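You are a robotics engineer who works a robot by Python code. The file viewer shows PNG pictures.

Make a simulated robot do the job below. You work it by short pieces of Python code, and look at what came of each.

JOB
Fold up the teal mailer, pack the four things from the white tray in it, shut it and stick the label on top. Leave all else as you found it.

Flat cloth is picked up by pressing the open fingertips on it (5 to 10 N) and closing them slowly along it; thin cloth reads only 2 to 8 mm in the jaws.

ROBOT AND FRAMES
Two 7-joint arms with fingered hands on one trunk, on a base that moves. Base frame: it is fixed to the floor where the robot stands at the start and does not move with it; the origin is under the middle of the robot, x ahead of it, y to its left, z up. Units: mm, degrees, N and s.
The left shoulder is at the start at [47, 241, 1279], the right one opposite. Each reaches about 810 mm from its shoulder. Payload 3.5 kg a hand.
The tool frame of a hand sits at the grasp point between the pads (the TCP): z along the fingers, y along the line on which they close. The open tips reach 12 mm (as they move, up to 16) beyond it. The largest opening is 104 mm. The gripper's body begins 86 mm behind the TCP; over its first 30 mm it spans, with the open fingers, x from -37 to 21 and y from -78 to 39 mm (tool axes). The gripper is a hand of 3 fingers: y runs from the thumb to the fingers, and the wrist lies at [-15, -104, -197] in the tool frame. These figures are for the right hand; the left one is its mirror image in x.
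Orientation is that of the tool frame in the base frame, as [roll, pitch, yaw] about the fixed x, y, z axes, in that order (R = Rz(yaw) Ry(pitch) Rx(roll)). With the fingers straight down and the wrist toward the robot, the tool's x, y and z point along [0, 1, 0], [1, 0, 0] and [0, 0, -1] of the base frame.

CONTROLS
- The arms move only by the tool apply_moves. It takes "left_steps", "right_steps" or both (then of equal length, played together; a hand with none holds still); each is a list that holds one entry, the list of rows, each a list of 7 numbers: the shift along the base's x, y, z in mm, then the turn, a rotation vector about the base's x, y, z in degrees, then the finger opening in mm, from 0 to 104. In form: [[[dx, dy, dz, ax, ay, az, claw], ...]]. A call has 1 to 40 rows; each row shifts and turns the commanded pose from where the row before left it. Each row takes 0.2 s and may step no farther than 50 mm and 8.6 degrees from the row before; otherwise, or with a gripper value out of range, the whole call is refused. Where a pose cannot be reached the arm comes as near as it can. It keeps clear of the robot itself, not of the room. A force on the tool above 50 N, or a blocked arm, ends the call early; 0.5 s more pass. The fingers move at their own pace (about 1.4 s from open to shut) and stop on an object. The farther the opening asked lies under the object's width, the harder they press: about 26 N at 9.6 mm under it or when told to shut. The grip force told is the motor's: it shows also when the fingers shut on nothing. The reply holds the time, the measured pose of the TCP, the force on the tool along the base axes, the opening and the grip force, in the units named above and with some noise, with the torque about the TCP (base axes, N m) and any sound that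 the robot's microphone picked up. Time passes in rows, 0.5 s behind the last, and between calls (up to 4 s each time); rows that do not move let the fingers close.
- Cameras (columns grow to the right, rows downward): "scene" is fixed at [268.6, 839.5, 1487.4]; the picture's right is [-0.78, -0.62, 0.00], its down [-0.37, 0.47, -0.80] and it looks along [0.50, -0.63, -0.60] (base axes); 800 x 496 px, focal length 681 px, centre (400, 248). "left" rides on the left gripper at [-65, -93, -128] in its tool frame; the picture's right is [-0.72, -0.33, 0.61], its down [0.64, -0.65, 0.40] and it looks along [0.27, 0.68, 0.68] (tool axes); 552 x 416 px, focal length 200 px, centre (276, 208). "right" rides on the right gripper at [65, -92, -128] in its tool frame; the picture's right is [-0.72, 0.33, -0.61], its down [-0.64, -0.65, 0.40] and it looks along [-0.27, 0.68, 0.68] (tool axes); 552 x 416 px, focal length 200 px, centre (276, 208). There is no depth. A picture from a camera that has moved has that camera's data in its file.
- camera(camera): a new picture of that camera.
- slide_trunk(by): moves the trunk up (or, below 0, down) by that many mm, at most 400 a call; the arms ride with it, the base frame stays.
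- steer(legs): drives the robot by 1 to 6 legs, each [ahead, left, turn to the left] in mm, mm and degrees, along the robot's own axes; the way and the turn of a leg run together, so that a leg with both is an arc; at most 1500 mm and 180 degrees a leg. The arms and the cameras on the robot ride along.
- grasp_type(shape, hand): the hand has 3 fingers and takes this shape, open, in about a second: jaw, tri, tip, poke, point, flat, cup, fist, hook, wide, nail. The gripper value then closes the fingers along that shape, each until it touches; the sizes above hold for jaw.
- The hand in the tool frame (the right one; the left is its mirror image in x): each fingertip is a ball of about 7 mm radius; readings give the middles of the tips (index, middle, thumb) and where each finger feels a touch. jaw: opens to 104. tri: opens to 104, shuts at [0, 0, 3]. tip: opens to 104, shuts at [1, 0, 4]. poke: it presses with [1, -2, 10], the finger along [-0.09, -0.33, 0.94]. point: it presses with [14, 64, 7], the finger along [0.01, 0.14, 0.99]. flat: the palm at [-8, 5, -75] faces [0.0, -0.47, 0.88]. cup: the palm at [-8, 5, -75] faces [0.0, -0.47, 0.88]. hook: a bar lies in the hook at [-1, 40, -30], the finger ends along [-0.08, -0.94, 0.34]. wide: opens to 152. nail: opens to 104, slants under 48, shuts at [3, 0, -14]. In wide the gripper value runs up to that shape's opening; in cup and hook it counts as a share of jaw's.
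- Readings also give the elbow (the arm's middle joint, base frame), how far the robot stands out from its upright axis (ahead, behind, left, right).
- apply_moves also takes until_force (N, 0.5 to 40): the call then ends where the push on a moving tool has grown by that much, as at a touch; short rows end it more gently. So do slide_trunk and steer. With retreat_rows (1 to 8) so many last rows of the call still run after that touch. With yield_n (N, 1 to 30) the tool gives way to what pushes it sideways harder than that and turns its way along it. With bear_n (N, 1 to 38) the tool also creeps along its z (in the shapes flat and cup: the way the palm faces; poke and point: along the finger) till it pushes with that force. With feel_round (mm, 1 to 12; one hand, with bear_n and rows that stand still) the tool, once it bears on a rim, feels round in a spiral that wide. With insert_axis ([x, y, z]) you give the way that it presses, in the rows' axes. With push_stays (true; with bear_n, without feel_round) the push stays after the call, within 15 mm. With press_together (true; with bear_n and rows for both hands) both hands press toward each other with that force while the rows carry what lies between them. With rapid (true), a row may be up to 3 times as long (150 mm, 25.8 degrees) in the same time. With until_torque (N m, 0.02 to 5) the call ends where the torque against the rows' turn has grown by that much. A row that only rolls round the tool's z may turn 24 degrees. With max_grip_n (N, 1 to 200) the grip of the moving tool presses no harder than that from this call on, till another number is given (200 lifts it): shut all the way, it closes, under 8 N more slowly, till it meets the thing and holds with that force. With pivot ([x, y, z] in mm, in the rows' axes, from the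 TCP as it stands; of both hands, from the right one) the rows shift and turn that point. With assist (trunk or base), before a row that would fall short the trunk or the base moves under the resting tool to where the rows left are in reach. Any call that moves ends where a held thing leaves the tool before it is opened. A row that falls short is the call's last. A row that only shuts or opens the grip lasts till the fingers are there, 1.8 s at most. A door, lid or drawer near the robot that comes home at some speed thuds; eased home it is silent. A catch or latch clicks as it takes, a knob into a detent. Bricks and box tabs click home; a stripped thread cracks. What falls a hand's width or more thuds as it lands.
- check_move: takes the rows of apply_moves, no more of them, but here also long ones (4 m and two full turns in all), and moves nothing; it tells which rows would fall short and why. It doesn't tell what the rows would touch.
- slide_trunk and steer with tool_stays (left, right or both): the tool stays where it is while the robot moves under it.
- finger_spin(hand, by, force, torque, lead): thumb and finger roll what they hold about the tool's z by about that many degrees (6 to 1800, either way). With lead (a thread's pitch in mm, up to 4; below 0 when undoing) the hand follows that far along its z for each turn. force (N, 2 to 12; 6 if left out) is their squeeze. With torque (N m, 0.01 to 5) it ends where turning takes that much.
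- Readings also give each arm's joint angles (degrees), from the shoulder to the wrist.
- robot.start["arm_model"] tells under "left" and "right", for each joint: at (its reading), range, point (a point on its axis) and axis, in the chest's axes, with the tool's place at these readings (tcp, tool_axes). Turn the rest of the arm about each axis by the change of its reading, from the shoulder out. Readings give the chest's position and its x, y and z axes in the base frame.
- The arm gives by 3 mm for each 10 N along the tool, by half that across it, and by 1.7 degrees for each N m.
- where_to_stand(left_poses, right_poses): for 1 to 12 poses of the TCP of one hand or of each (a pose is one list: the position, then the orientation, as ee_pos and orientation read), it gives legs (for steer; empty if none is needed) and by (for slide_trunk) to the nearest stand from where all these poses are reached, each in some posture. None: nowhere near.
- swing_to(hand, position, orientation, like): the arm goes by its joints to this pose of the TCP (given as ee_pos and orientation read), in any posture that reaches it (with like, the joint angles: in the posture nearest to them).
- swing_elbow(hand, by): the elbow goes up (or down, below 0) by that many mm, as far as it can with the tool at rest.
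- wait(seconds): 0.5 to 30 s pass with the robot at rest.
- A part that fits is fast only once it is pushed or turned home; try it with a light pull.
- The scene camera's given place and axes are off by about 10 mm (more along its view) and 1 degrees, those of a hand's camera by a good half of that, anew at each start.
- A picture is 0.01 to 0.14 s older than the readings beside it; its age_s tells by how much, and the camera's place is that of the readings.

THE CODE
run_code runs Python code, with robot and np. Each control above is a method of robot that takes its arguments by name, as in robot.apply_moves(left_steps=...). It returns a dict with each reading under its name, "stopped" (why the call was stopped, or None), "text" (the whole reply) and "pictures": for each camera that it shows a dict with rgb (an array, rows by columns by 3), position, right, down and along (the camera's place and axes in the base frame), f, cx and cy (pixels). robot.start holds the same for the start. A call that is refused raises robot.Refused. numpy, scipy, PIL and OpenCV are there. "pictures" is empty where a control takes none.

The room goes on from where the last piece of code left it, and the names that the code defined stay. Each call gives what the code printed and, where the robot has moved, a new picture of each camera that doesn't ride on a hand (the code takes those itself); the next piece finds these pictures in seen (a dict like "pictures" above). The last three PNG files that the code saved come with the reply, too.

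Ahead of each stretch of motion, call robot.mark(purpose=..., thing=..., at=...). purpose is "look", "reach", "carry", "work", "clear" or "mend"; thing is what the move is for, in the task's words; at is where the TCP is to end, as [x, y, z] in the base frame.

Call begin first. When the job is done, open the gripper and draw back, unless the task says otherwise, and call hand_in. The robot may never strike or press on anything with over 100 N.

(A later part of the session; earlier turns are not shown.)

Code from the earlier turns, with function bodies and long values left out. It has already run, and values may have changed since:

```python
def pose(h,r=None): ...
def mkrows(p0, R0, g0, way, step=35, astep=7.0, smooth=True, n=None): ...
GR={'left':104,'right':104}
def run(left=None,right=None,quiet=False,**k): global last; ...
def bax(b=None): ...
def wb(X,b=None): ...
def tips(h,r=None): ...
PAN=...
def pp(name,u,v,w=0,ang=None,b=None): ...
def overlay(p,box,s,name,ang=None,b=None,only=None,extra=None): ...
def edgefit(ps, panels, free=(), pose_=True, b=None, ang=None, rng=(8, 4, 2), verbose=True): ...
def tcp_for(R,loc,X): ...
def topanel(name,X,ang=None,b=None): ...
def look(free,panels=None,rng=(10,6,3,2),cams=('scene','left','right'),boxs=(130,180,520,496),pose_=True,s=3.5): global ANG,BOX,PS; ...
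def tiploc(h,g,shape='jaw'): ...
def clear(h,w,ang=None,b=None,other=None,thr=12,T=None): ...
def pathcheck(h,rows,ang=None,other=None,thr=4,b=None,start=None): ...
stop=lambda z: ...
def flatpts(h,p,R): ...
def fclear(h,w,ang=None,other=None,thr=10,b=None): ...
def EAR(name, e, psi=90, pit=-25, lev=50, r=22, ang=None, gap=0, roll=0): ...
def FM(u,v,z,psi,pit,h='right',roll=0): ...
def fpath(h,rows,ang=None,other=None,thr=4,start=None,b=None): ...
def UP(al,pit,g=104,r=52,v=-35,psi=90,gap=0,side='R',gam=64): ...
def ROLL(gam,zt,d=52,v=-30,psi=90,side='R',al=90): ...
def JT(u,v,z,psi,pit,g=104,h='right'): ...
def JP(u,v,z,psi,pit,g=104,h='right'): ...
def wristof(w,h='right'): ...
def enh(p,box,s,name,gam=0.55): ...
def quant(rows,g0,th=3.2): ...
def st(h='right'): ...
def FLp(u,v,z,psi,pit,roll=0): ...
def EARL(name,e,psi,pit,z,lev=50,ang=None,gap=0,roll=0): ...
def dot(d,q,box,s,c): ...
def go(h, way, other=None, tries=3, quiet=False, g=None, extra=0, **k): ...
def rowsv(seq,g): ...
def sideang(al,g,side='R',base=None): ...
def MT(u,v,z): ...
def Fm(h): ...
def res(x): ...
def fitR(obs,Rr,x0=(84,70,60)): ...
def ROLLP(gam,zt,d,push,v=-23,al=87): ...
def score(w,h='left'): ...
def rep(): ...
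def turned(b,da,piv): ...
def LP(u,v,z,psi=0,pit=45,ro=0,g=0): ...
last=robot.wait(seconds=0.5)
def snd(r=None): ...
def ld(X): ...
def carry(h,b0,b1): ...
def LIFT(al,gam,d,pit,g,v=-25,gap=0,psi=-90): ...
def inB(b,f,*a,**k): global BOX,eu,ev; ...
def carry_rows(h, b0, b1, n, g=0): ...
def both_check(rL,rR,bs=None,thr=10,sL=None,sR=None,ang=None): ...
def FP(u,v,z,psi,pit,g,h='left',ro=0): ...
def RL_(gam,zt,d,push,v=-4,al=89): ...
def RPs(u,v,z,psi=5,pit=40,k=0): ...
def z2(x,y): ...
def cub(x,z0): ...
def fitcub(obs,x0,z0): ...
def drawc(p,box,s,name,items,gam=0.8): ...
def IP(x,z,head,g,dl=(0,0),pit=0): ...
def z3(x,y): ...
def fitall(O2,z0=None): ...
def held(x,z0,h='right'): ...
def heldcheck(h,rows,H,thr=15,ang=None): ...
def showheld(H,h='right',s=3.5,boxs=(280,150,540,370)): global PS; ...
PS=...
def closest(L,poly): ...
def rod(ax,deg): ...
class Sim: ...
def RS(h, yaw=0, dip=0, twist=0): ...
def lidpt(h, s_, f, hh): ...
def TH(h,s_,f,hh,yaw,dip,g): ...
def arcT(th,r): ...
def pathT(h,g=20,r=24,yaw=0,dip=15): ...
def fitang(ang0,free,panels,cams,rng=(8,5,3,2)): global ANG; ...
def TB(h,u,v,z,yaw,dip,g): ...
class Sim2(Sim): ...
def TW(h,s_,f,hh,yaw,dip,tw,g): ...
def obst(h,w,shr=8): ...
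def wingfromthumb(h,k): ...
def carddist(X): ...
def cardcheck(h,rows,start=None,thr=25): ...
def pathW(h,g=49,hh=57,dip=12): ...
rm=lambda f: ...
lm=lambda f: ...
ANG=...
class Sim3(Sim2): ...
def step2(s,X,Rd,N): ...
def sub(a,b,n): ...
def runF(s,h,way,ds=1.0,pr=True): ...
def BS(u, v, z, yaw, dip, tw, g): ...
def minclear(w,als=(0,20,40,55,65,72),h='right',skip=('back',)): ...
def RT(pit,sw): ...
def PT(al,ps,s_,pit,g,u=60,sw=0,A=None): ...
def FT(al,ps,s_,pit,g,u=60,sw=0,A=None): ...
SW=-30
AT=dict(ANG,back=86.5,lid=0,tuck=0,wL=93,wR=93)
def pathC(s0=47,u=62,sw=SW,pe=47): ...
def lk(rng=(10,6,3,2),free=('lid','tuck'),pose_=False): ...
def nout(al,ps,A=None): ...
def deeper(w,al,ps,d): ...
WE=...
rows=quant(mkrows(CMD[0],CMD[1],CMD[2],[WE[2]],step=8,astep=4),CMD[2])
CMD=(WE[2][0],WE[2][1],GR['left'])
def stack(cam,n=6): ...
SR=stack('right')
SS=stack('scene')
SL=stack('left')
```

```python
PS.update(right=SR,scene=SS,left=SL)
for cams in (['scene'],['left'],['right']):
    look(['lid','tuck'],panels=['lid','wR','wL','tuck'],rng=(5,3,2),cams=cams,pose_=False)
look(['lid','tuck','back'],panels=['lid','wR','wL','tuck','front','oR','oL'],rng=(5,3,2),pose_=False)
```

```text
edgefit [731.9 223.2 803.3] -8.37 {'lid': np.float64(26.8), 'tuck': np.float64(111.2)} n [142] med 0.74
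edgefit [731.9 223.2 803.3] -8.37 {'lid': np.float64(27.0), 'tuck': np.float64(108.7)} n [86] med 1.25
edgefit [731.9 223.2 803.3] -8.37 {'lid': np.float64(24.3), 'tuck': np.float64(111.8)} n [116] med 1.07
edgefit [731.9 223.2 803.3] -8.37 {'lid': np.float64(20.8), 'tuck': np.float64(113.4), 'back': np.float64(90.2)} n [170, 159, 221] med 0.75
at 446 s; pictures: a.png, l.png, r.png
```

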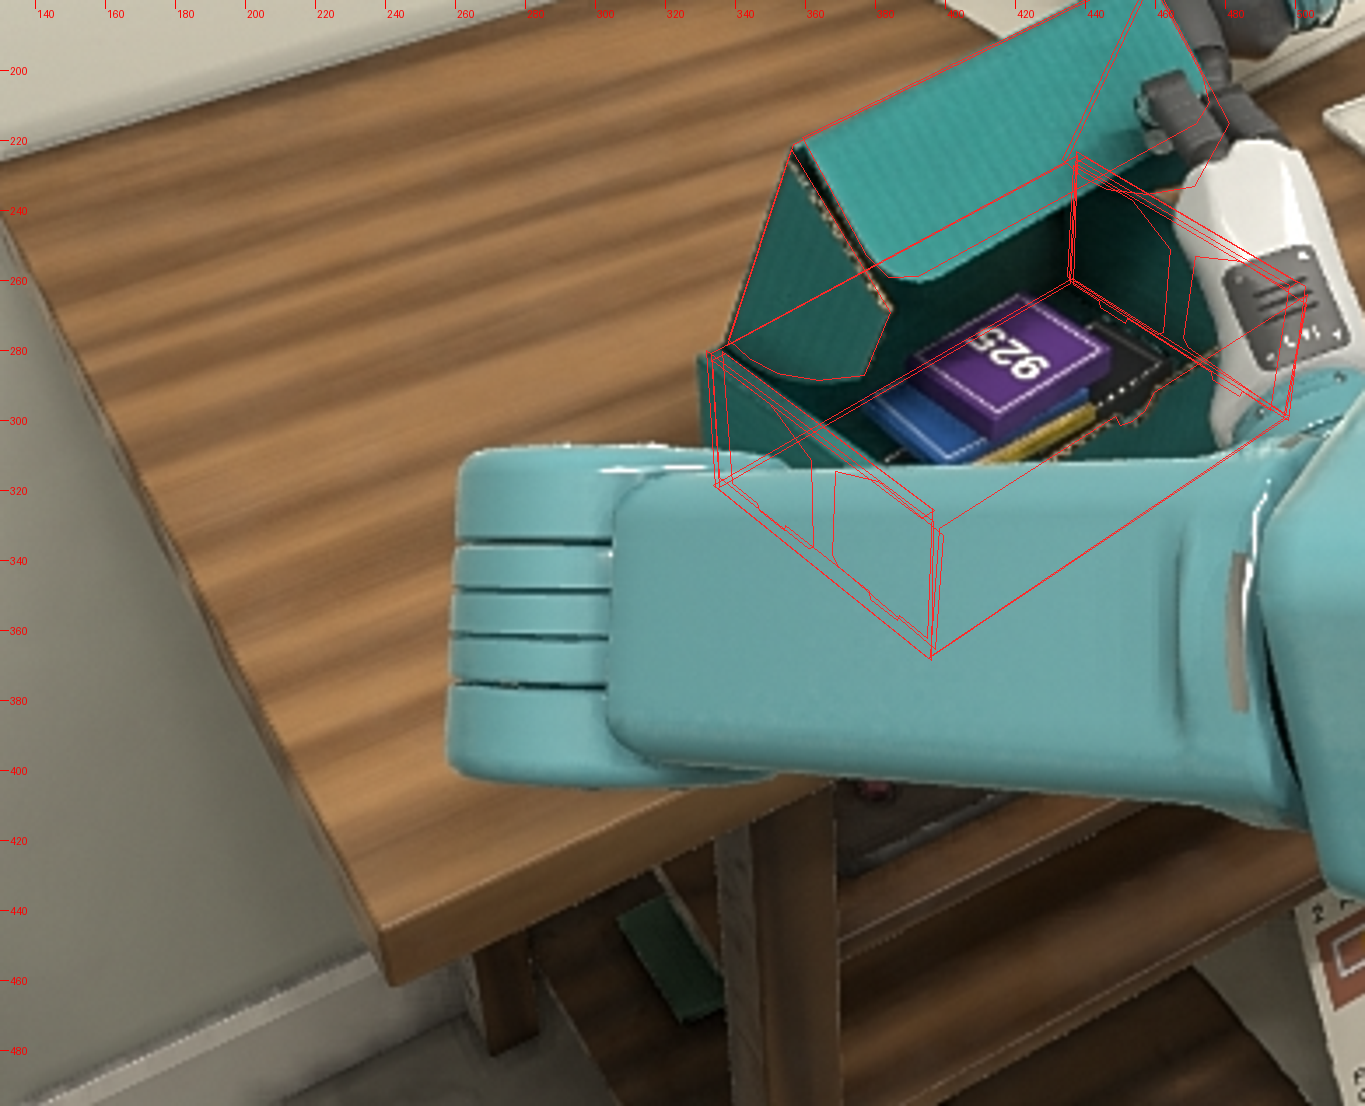

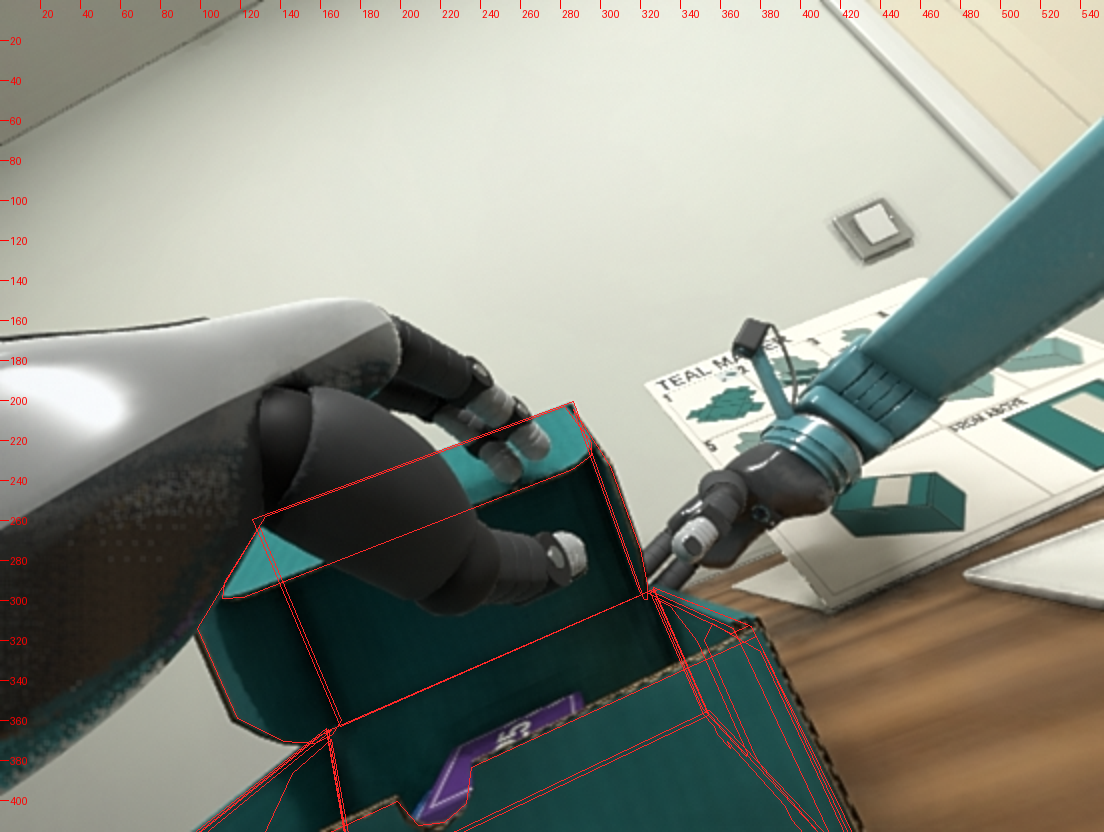

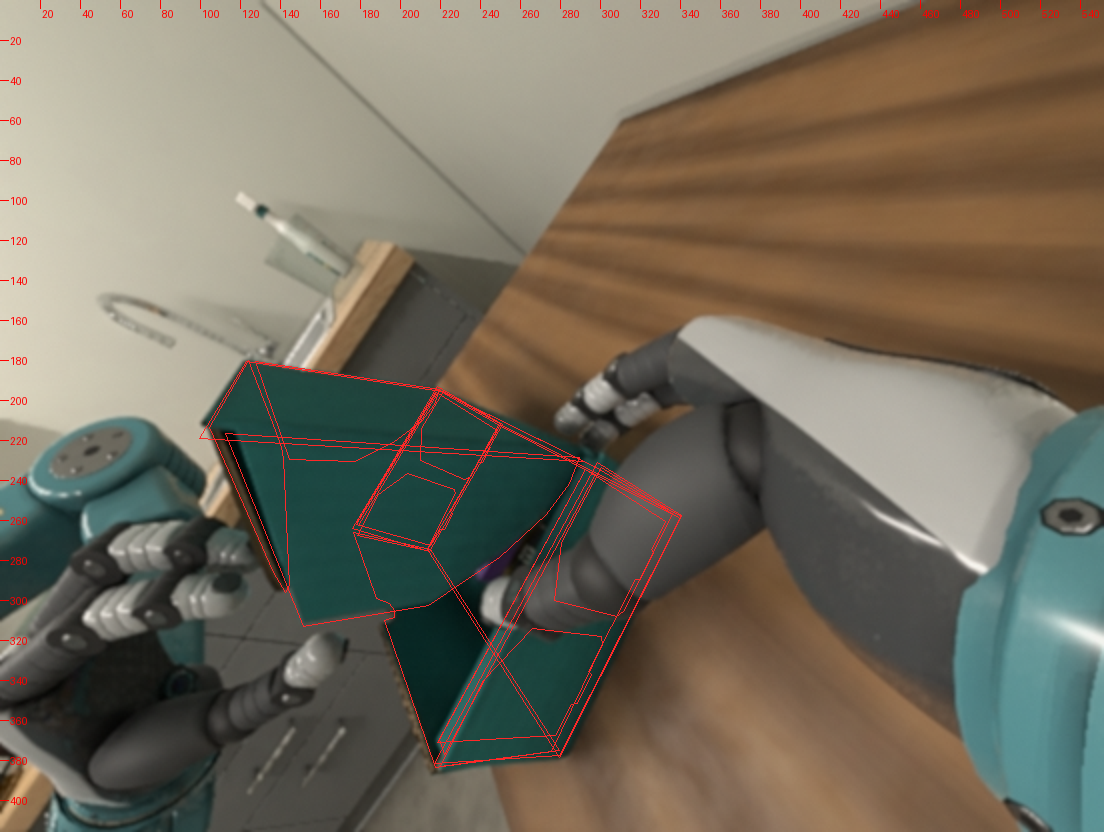

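```python
enh(SL,(300,265,350,315),20,'l.png',0.55);enh(SL,(130,345,190,395),18,'a.png',0.5)
print(wb(SL['position']).round(1),wb(SR['position']).round(1))
ANG.update(back=87.5,lid=24.5,tuck=111)
def lidpt(th,d,u,off=0,back=87.0):
    A=dict(AT,back=back,lid=th+90-back);return pp('lid',u,140+d,-2.5-off,A)
def LP(th,d,u,yaw,dip,tw,g,off=0,back=87.0):
    # right hand with its nearer fingertip 'off' mm above the lid's outer face; th = lid's lean from upright
    X=lidpt(th,d,u,7+off,back);n=lidpt(th,d,u,1,back)-lidpt(th,d,u,0,back)
    R=RS('right',yaw,dip,tw);T=tiploc('right',g);p=tcp_for(R,T[1],X)
    Tw=T[:2]@R.T+p;return (p-n*((Tw-X)@n).min(),R,g)
def AA(th,ps,back=87.0): return dict(AT,back=back,lid=th+90-back,tuck=ps)
for (th,ps,wl,yaw,dip,tw) in [(22,111,(*pose('left'),36),-35,18,12),(36,104,WE[2],-33,26,8),(51,105,WE[3],-31,34,6),(63,106,WE[4],-29,41,6),(72,104,WE[5],-28,45,6),(90,90,WE[5],-26,52,6)]:
    w=LP(th,92,66,yaw,dip,tw,76)
    print(th,wb(w[0]).round(0),'wrist',wristof('right',w[0],w[1]).round(0) if 0 else '',[wb(w[0]+w[1]@t).round(0) for t in tiploc('right',76)],clear('right',w,ang=AA(th,ps),other=wl,thr=22))
```

```text
[  50.3 -222.1  118.2] [229.8  56.2 193.1]
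22 [ 88.   9. 180.] wrist  [array([ 61.,  44., 176.]), array([ 66.,  44., 160.]), array([109., -30., 188.])] lid/index:6+middle:-0 wR/middle:19 tuck/index:20
36 [ 86. -14. 168.] wrist  [array([ 59.,  22., 166.]), array([ 66.,  23., 151.]), array([106., -54., 173.])] lid/index:8+middle:-0 wR/middle:19 tuck/index:22
51 [ 84. -35. 151.] wrist  [array([ 58.,   2., 151.]), array([ 66.,   5., 136.]), array([103., -75., 154.])] lid/index:9+middle:-0 wR/middle:20
63 [ 81. -49. 135.] wrist  [array([ 56., -11., 134.]), array([ 66.,  -7., 121.]), array([ 98., -90., 137.])] lid/index:10+middle:-0 wR/middle:21
72 [ 79. -56. 122.] wrist  [array([ 55., -18., 121.]), array([ 66., -14., 108.]), array([ 96., -97., 124.])] lid/index:11+middle:0 wR/middle:21
90 [ 76. -64.  93.] wrist  [array([ 54., -25.,  91.]), array([ 66., -21.,  80.]), array([  91., -106.,   94.])] lid/index:11+middle:0 wR/middle:22
at 446 s; pictures: l.png, a.png
```

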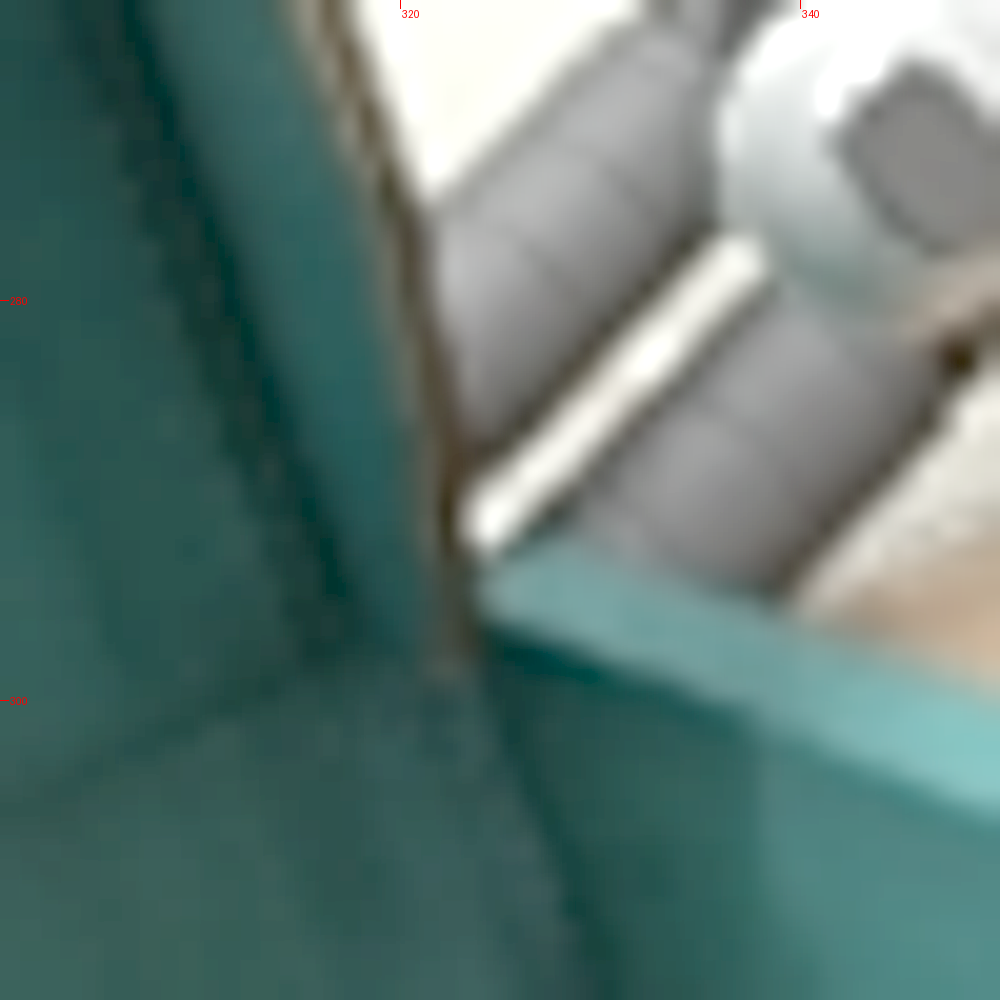

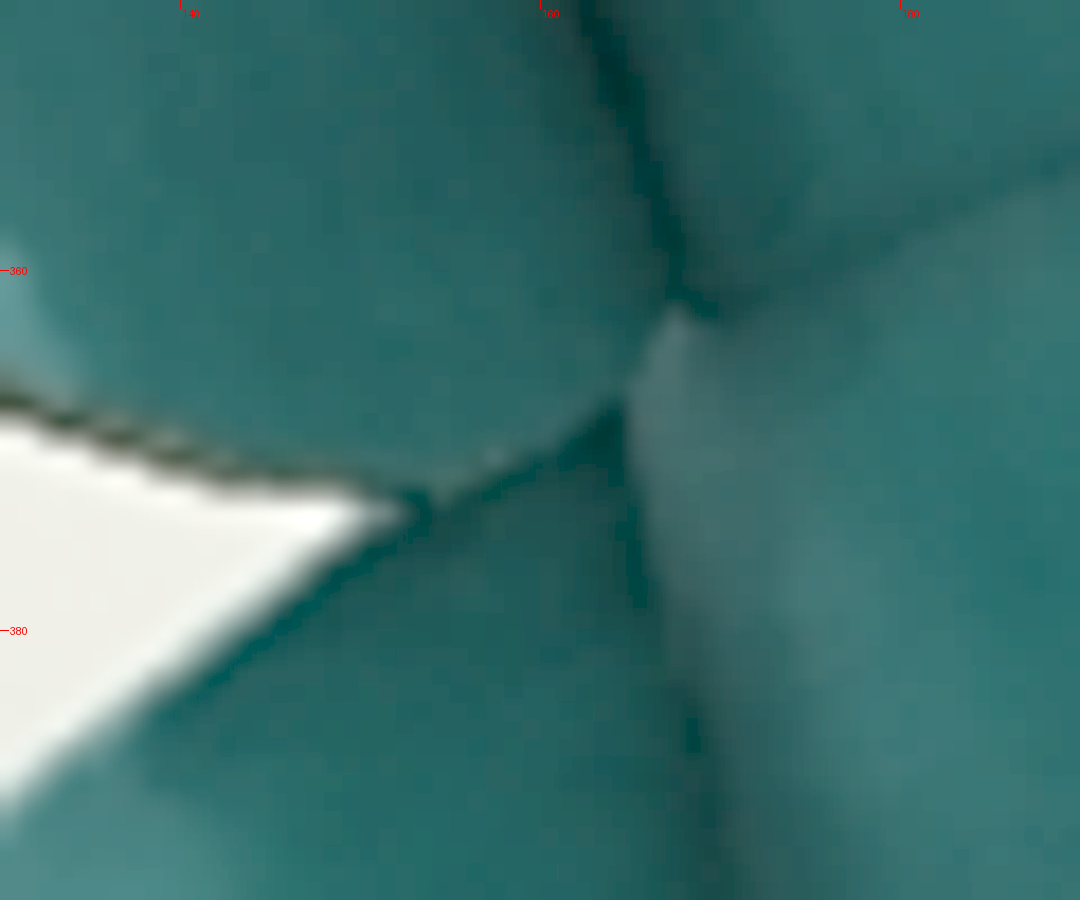

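```python
def RO(th): return (np.interp(th,[22,36,51,63,72,90],[-35,-33,-31,-29,-28,-26]),np.interp(th,[22,36,51,63,72,90],[18,26,34,41,45,52]),np.interp(th,[22,36,51,90],[12,8,6,6]))
def RL(th,off=0,d=100,u=68): return LP(th,d,u,*RO(th),76,off)
pR,RR_=pose('right')
wA=[BS(79,84,75,-35,12,18,76),BS(76,74,135,-35,16,14,76),RL(22,7)]
rA=mkrows(pR,RR_,76,wA,step=24,astep=5)
wB=[RL(22,0),RL(29,-1),RL(36,-3)]
rB=mkrows(*RL(22,7),wB,step=5,astep=3)
print(len(rA),len(rB));oL=(*pose('left'),36)
pathcheck('right',rA,ang=AA(22,111),other=oL,thr=9);cardcheck('right',rA+rB,thr=40)
rC=mkrows(*RL(36,-3),[RL(t,-3) for t in (45,55,65,75,85,90)],step=12)
print(robot.check_move(right_steps=[rA+rB+rC])['text'][:300])
# tuck angle against the resting left fingertip as the lid comes down
X=tips('left')[1]
for th in (22,26,30,34,36,38,42):
    best=min(np.arange(80,135,0.5),key=lambda ps:abs((X-pp('tuck',50,300,-11.5,AA(th,ps)))@nout(th+3,ps,AA(th,ps))))
    c=pp('tuck',50,271,-11.5,AA(th,best));print(th,best,round(np.linalg.norm(X-c),1))
```

```text
6 8
  row 1 back/middle:5 lid/middle:5
  row 6 lid/middle:7
card []
every row is in reach
right fingertips at the last pose, as now bent (base frame): [[689.0, 175.0, 891.0], [692.0, 162.0, 880.0], [602.0, 148.0, 893.0]]
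22 110.5 64.3
26 109.5 55.2
30 109.0 45.9
34 109.5 36.5
36 110.0 31.7
38 111.0 26.9
42 116.5 16.8
at 446 s; pictures: scene
```

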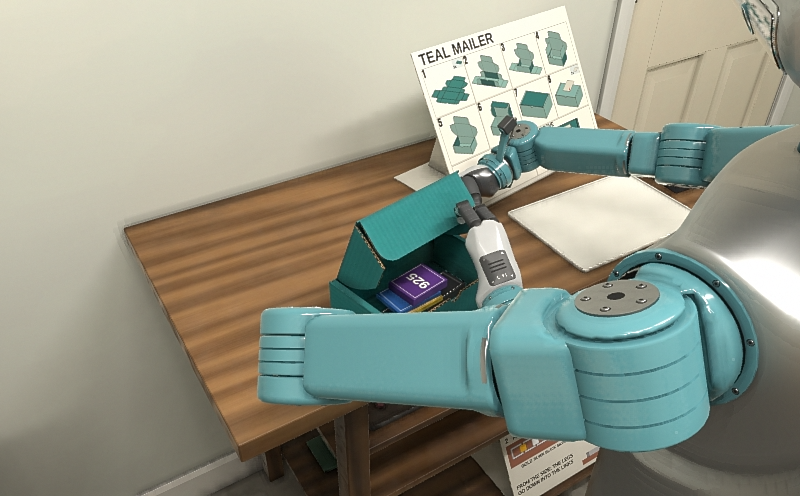

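```python
robot.mark(purpose='reach',thing='lid of the teal mailer',at=[float(x) for x in RL(22,7)[0]])
run(right=rA,quiet=True);print(last['stopped']);st('left');st('right')
if not last['stopped']:
    rB=mkrows(*RL(22,7),[RL(22,0),RL(32,-2)],step=5,astep=3)
    robot.mark(purpose='work',thing='lid of the teal mailer',at=[float(x) for x in RL(32,-2)[0]])
    run(right=rB,until_force=7,quiet=True);print(last['stopped']);snd();CMR=RL(32,-2)
    st('left');st('right');print(wb(pose('right')[0]).round(1),wb(CMR[0]).round(1))
    ANG.update(back=87.5,lid=34,tuck=108);lk(rng=(12,6,4,2))
```

```text
None
[array([ 63.9, -37.9, 157.3]), array([ 49.9, -29.7, 156.4]), array([ 57.9, -58.7, 110.7])] [None, [14.9, 25.8, 12.0], None] grip 0.0 [[-5.7, 24.9, 4.1], [10.3, 27.9, 3.9], [1.0, -26.0, 2.9]] F [-1.  -2.3  3. ]
[array([ 62.3,  46.1, 187.4]), array([ 68.8,  46.5, 171.4]), array([111. , -30.6, 200.4])] None grip 0.0 [[6.8, 45.2, 4.2], [-10.5, 45.4, 3.8], [1.3, -46.4, 3.4]] F [ 0.4 -0.9  1. ]
None
[array([ 64.1, -39.3, 158. ]), array([ 50.3, -33.5, 155.7]), array([ 58.1, -60.2, 111.4])] [None, [15.2, 23.5, 11.4], None] grip 0.1 [[-5.7, 24.9, 4.1], [9.3, 25.6, 2.6], [1.0, -26.0, 2.9]] F [ 0.3 -2.7  1.1]
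[array([ 60.4,  21.4, 176.2]), array([ 67. ,  24.4, 160.2]), array([108.1, -56.6, 184.3])] [None, [-14.7, 46.2, 11.2], None] grip 0.1 [[6.8, 45.2, 4.2], [-10.7, 46.8, 4.0], [1.3, -46.4, 3.4]] F [0.5 4.  2.7]
[ 88.5 -14.8 178. ] [ 88.4 -14.  177.8]
edgefit [731.9 223.2 803.3] -8.37 {'lid': np.float64(33.6), 'tuck': np.float64(112.7)} n [133, 71, 87] med 1.15
[array([ 64.1, 316.6, -19.7]), array([ 50.3, 315. , -13.7]), array([ 58.1, 366.5,  -9.1])]
at 450 s; pictures: scene, l.png, r.png, a.png
```

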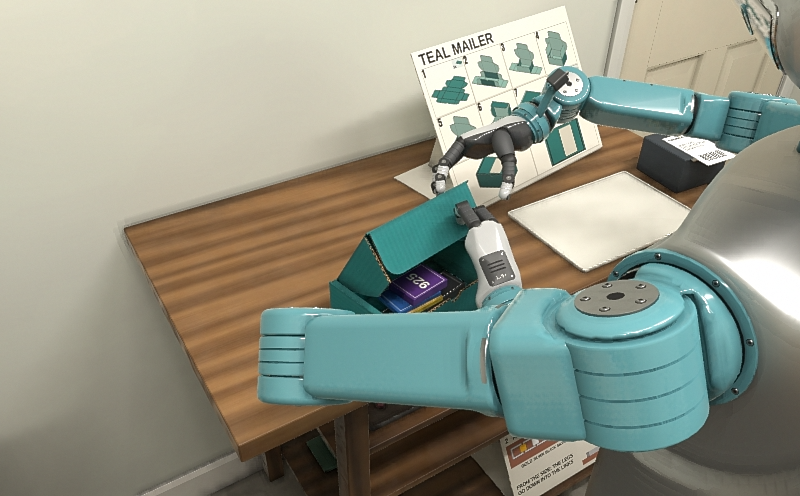

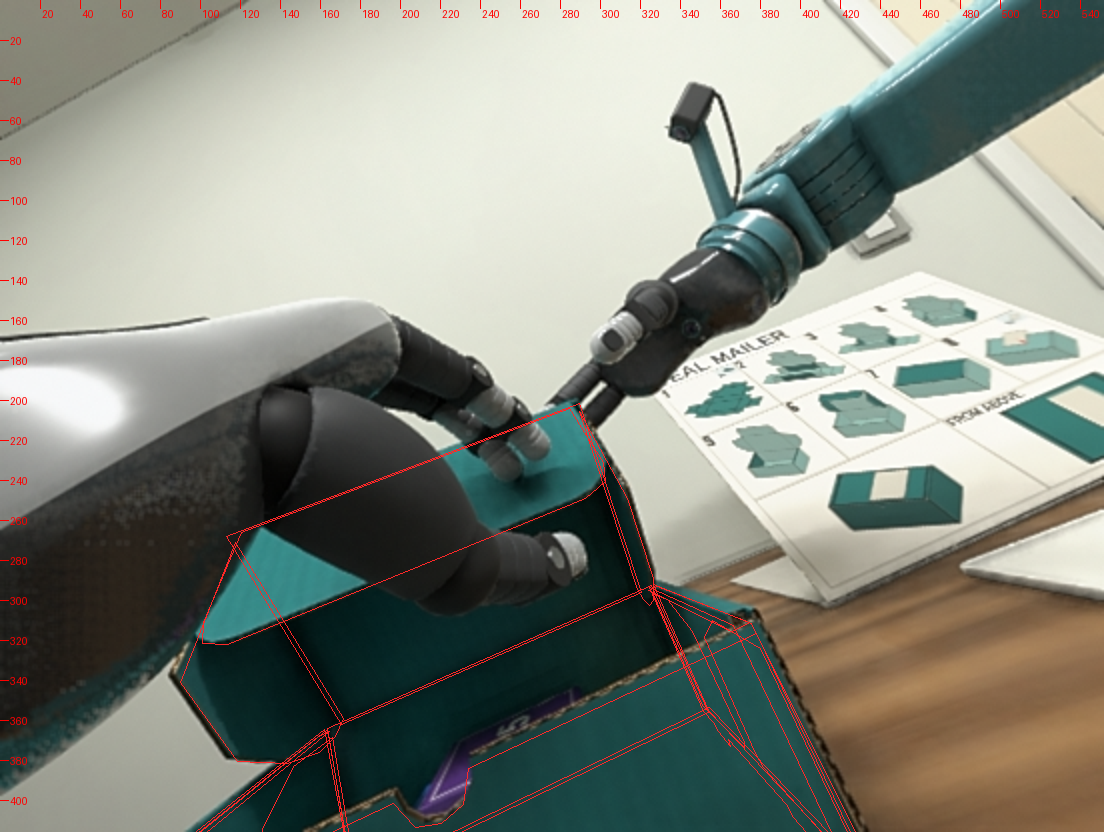

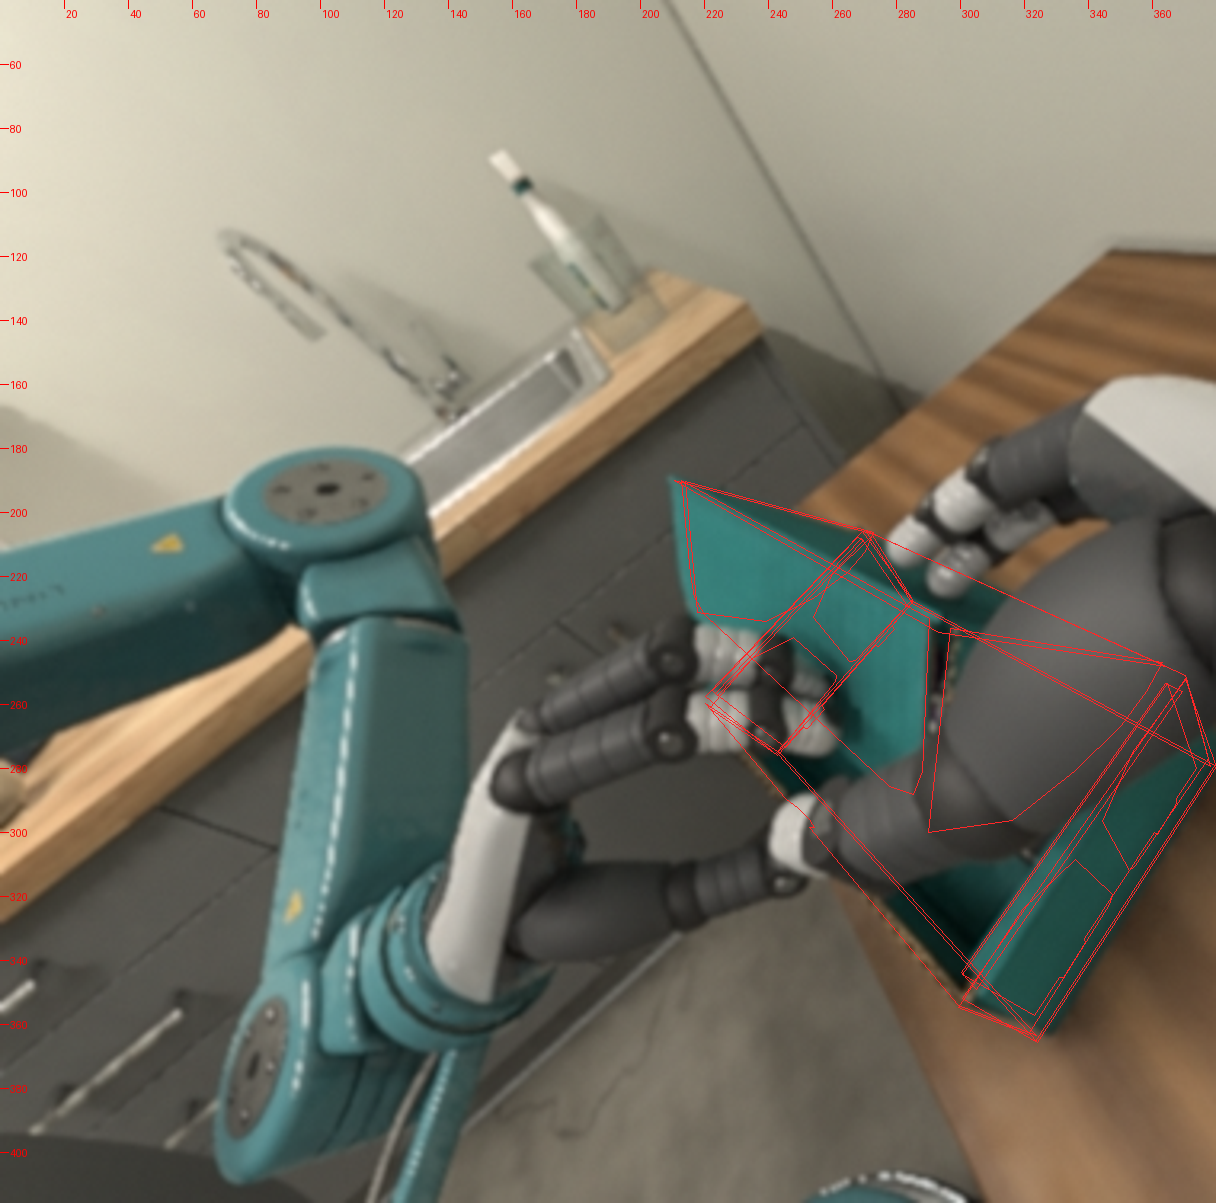

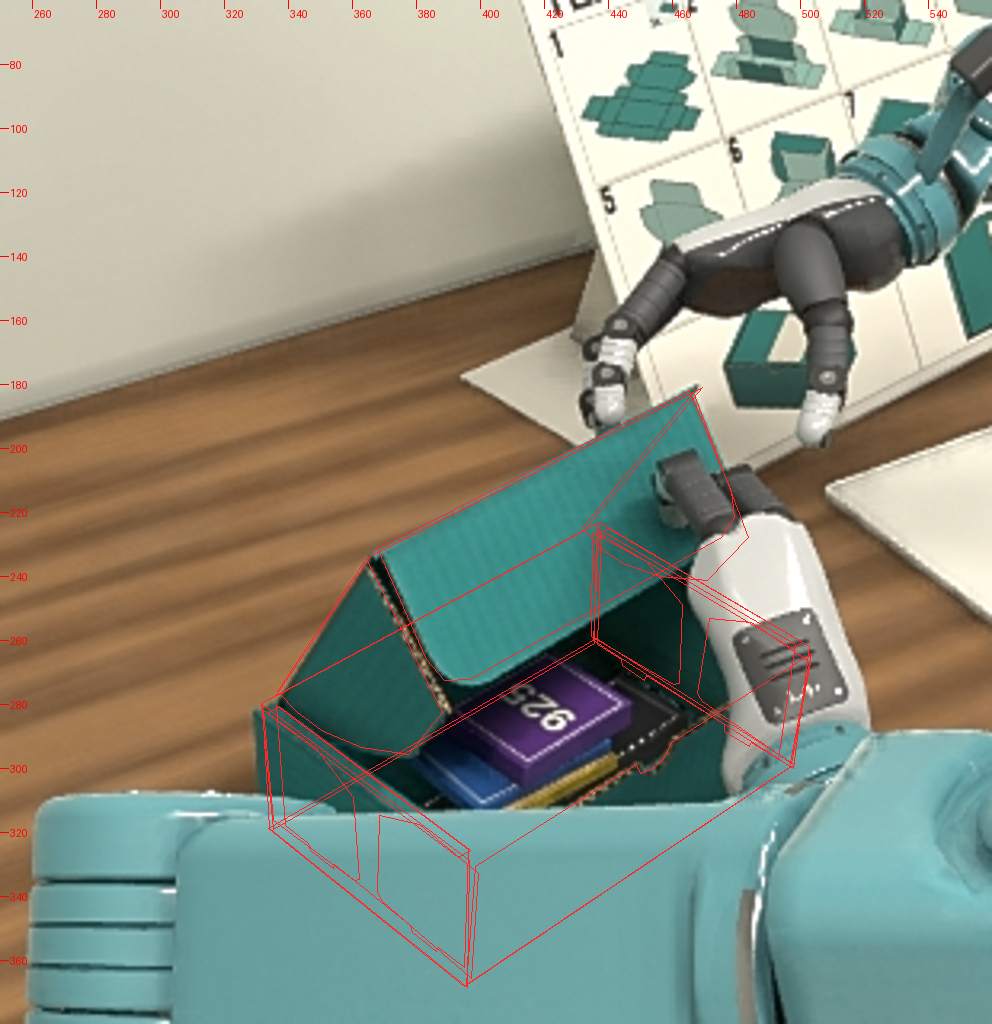

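```python
BK=87.5
def LT(th,ps=107,s=44,d=3,g=None):
    A=AA(th,ps,BK);pit=np.interp(th,[31,36,51,63,72],[63.2,62.5,57.8,52.4,47])
    w=FT(A['lid'],ps,s,pit,g or GR['left'],u=59,sw=SW,A=A);return (w[0]-nout(A['lid'],ps,A)*d,w[1],w[2])
def RL(th,off=0,d=100,u=68): return LP(th,d,u,*RO(th),76,off,back=BK)
print(wb(CMD[0]).round(1),wb(LT(31,112,45)[0]).round(1),wb(pose('left')[0]).round(1))
for th in (40,52,58,62,66,70):
    print(th,wb(LT(th)[0]).round(1),clear('left',LT(th,d=0),ang=AA(th,107,BK),other=RL(th),thr=14),'| tip',wb(pp('tuck',0,336,-2.5,AA(th,107,BK))).round(1),wb(pp('front',50,-140,0,ANG)).round(1))
def pair(ths,sL,sR,n):
    return mkrows(*sL,[LT(t) for t in ths],n=n),mkrows(*sR,[RL(t,-3.5) for t in ths],n=n)
ths=[36,41.3,46.7,52]
rl,rr=pair(ths,CMD,CMR,8)
print(np.round(rl,1));print(np.round(rr,1))
print(robot.check_move(left_steps=[rl],right_steps=[rr])['text'][:80])
```

```text
[ 57.  -49.8 133.6] [ 57.  -47.3 134.5] [ 57.3 -51.2 136. ]
40 [ 57.  -62.1 121.5] tuck/index:9+middle:-0 | tip [ -0.  -50.5 118.2] [ 50.  -70.1  71.7]
52 [ 57.  -75.2  96.5] front/thumb:11 tuck/index:9+middle:-0 | tip [ -0.  -57.5  92.1] [ 50.  -70.1  71.7]
58 [ 57.  -79.7  83.5] tuck/index:9+middle:-0 | tip [  0.  -58.9  78.6] [ 50.  -70.1  71.7]
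62 [ 57.  -81.8  74.7] front/middle:13 tuck/index:8+middle:0 | tip [ -0.  -59.1  69.6] [ 50.  -70.1  71.7]
66 [ 57.  -83.2  65.9] front/index:8+middle:4 tuck/index:8+middle:-0 | tip [ -0.  -58.7  60.6] [ 50.  -70.1  71.7]
70 [ 57.  -83.9  57.2] front/index:-2+middle:-2 tuck/index:7+middle:0 | tip [ -0.  -57.6  51.6] [ 50.  -70.1  71.7]
[[-4.9  0.7 -3.   0.1  0.5 -0.  35.8]
 [-3.9  0.6 -3.9  0.1  0.6  0.  35.8]
 [-3.2  0.5 -4.8  0.1  0.7  0.  35.8]
 [-3.   0.4 -4.9  0.1  0.7  0.  35.8]
 [-2.9  0.4 -4.9  0.1  0.8  0.  35.8]
 [-2.6  0.4 -5.1  0.1  0.8 -0.  35.8]
 [-2.4  0.4 -5.2  0.1  0.8 -0.  35.8]
 [-2.2  0.3 -5.3  0.1  0.8  0.  35.8]]
[[-4.9  1.  -3.  -0.9 -1.1 -0.1 76. ]
 [-4.4  1.  -3.  -1.  -1.  -0.1 76. ]
 [-3.9  1.  -2.9 -1.1 -0.8 -0.2 76. ]
 [-3.7  1.  -3.  -1.1 -0.8 -0.2 76. ]
 [-3.7  0.9 -3.3 -1.1 -0.8 -0.2 76. ]
 [-3.5  0.9 -3.4 -1.1 -0.8 -0.2 76. ]
 [-3.3  0.9 -3.5 -1.2 -0.8 -0.2 76. ]
 [-3.2  0.9 -3.6 -1.2 -0.8 -0.2 76. ]]
every row is in reach
left fingertips at the last pose, as now bent (base frame)
at 450 s; pictures: scene
```

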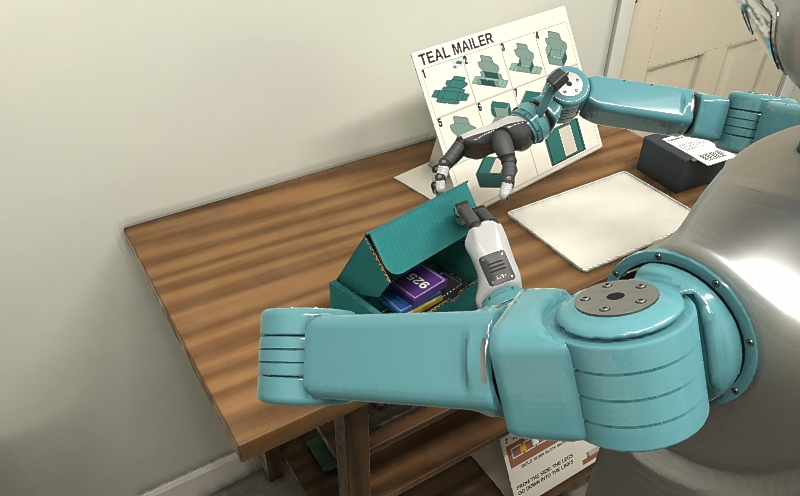

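```python
def pair(ths,sL,sR,n,ps=105):
    return mkrows(*sL,[LT(t,ps) for t in ths],n=n),mkrows(*sR,[RL(t,-3.5) for t in ths],n=n)
ths=[36.8,42.5,48.2,54]
rl,rr=pair(ths,CMD,CMR,8)
robot.mark(purpose='work',thing='lid of the teal mailer',at=[float(x) for x in RL(54,-3.5)[0]])
run(left=rl,right=rr,quiet=True);print(last['stopped']);snd();CMD=LT(54,105);CMR=RL(54,-3.5)
st('left');st('right');print(wb(pose('right')[0]).round(1),wb(CMR[0]).round(1),wb(pose('left')[0]).round(1),wb(CMD[0]).round(1))
ANG.update(back=87.5,lid=56,tuck=106)
look(['lid','tuck'],panels=['lid','wR','wL','tuck','front','oR','oL'],rng=(10,6,3,2),pose_=True,boxs=(280,150,540,380),s=4.5)
eu,ev=bax()[:2]
print([topanel('tuck',t[None])[0].round(1) for t in tips('left')],wb(pp('tuck',0,336,-2.5,ANG)).round(1))
```

```text
None
[array([ 64.7, -63.7, 115.8]), array([ 49.5, -57.4, 112.5]), array([ 58.7, -89.8,  71.9])] [None, [14.2, 25.6, 11.0], None] grip 0.1 [[-5.7, 24.9, 4.1], [11.0, 25.8, 2.7], [1.0, -26.0, 2.9]] F [-0.8 -3.8  0. ]
[array([ 58.8, -13.6, 149.4]), array([ 70.1, -12.2, 134.8]), array([103.8, -93.6, 152.4])] [None, [-14.7, 43.8, 12.0], None] grip 0.0 [[6.8, 45.2, 4.2], [-11.5, 42.5, 4.3], [1.3, -46.4, 3.4]] F [0.2 3.4 2.3]
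[ 85.9 -50.7 149.8] [ 84.8 -48.  149.3] [ 57.9 -78.   95.3] [ 57.  -78.2  93.1]
edgefit [732.1 223.7 803.3] -7.41 {'lid': np.float64(58.3), 'tuck': np.float64(97.0)} n [196, 138, 117] med 1.0
[array([ 64.1, 309.6, -11.6]), array([ 49. , 309.5,  -4.2]), array([ 57.7, 360.5, -14.6])] [ -0.  -69.   88.2]
at 452 s; pictures: scene, a.png, l.png, r.png
```

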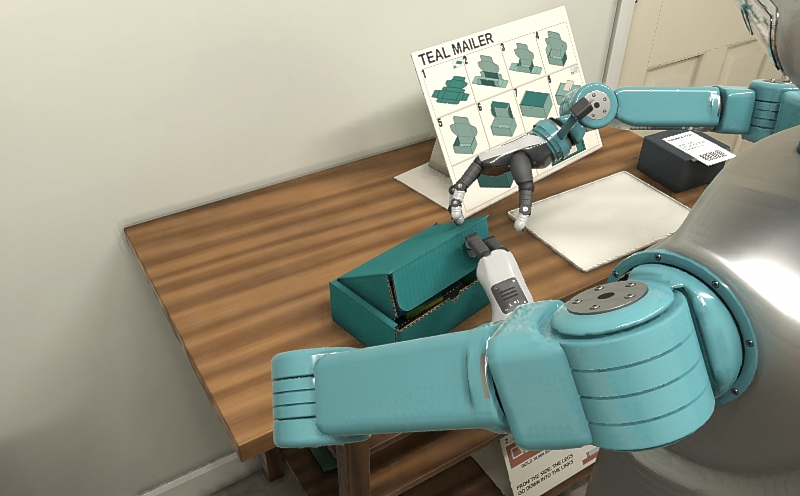

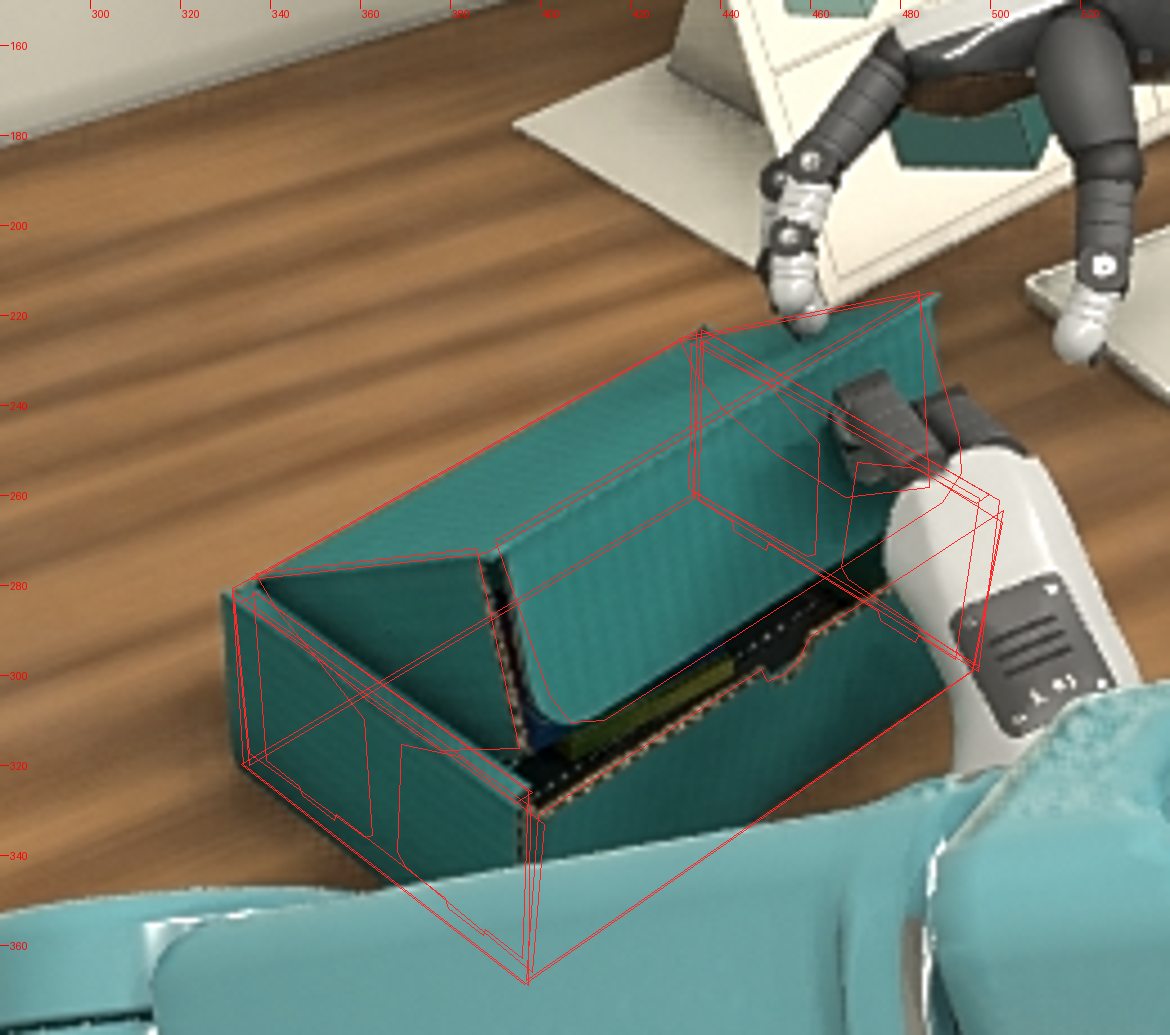

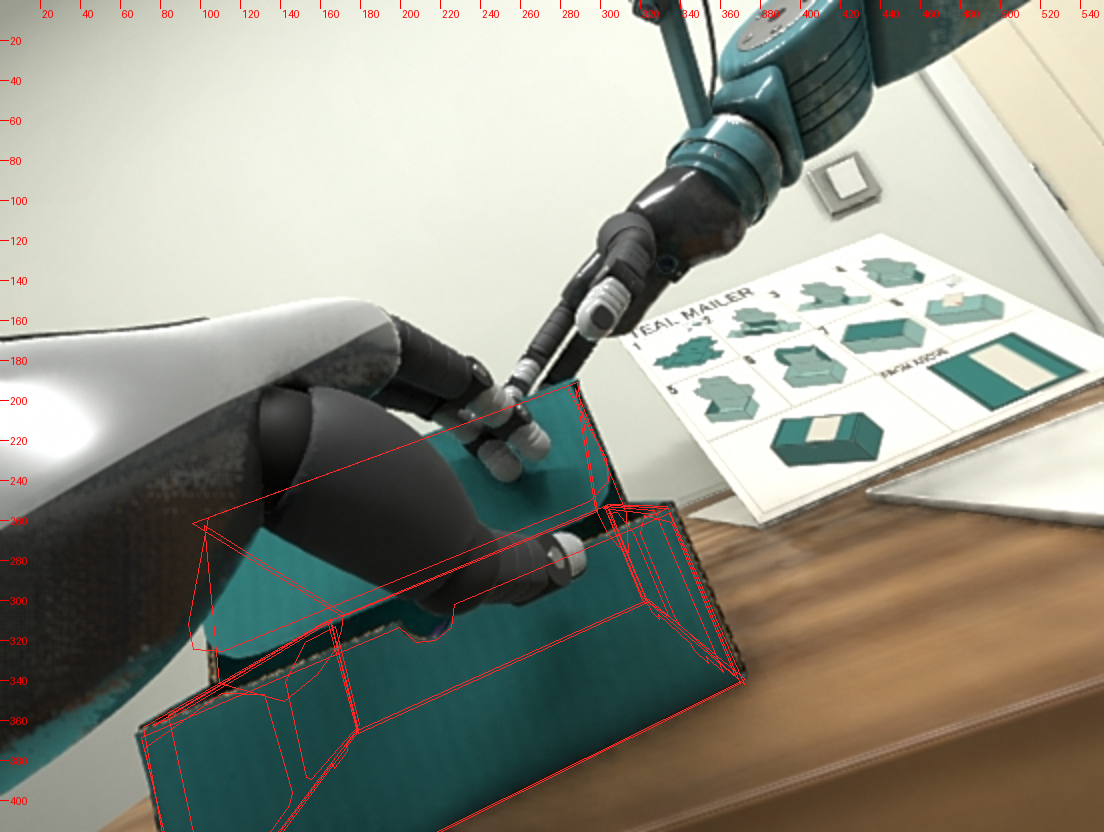

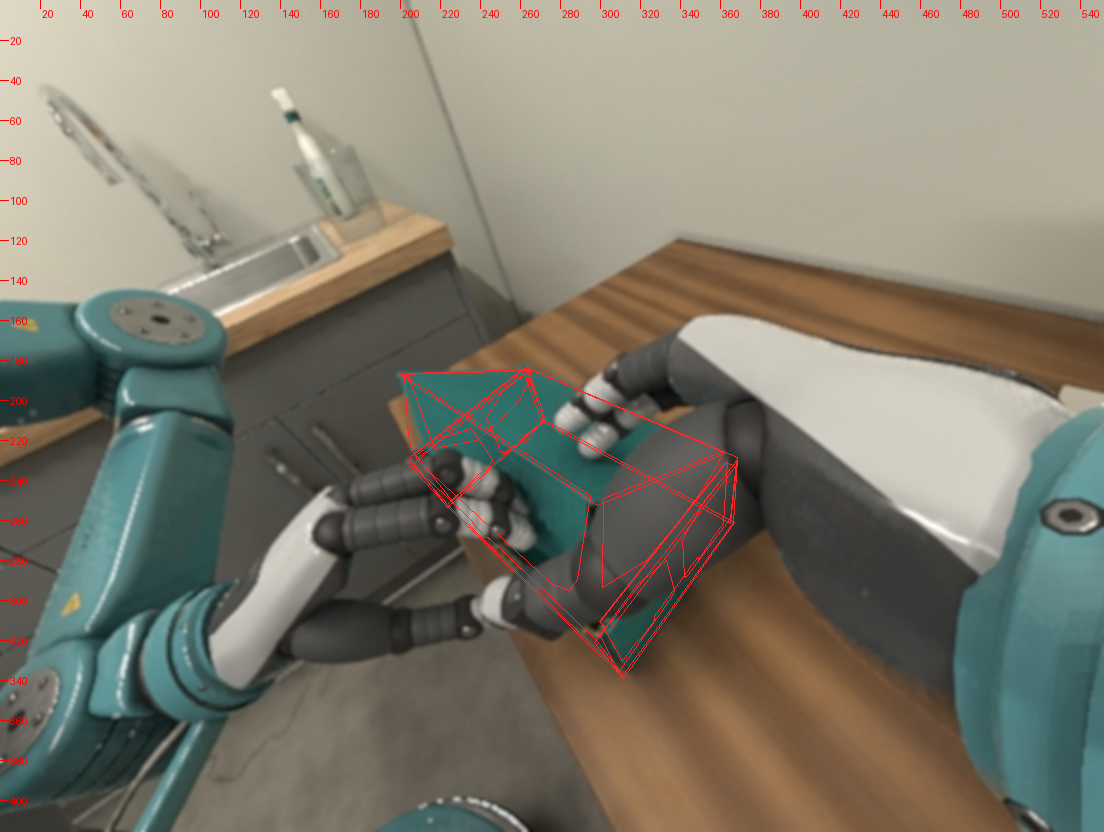

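```python
BOX={'c':np.array([731.85,223.25,803.3]),'a':-8.37};eu,ev=bax()[:2]
SS=stack('scene');SL=stack('left');SR=stack('right');PS.update(right=SR,scene=SS,left=SL)
for a0 in [dict(back=87.5,lid=57,tuck=107),dict(back=91,lid=52,tuck=109)]:
    b,a=edgefit([SS,SL,SR],['lid','wR','wL','tuck','front','oR','oL'],free=['lid','tuck','back','front'],rng=(4,3,2),pose_=False,ang=dict(ANG,**a0))
    print([topanel('tuck',t[None],a)[0].round(1) for t in tips('left')],wb(pp('tuck',0,336,-2.5,a)).round(1))
ANG.update(back=90,lid=54,tuck=107)
print([topanel('tuck',t[None])[0].round(1) for t in tips('left')],[topanel('lid',t[None])[0].round(1) for t in tips('right')],wb(pp('tuck',0,336,-2.5,ANG)).round(1))
overlay(SS,(325,255,425,345),12,'a.png');enh(SS,(325,255,425,345),12,'r.png',0.6);overlay(SL,(60,170,380,400),3.8,'l.png')
```

```text
edgefit [731.8 223.2 803.3] -8.37 {'lid': np.float64(52.0), 'tuck': np.float64(124.0), 'back': np.float64(93.8), 'front': np.float64(81.0)} n [182, 105, 99] med 1.0
[array([ 64.7, 300.6, -18.8]), array([ 49.5, 303.9, -12.4]), array([ 58.7, 344.6, -44.7])] [  0.  -47.6  80.3]
edgefit [731.8 223.2 803.3] -8.37 {'lid': np.float64(51.9), 'tuck': np.float64(112.9), 'back': np.float64(93.8), 'front': np.float64(81.0)} n [189, 103, 98] med 1.0
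[array([ 64.7, 303.5, -12.6]), array([ 49.5, 305.5,  -5.8]), array([ 58.7, 351.7, -29.5])] [ -0.  -60.2  81.9]
[array([ 64.7, 310.2, -13.9]), array([ 49.5, 311.3,  -6.8]), array([ 58.7, 360.2, -24.3])] [array([ 58.8, 250.9, -16.7]), array([ 70.1, 241.1,  -5.7]), array([103.8, 317.3,  27.9])] [  0.  -61.3  87.7]
at 452 s; pictures: a.png, r.png, l.png
```

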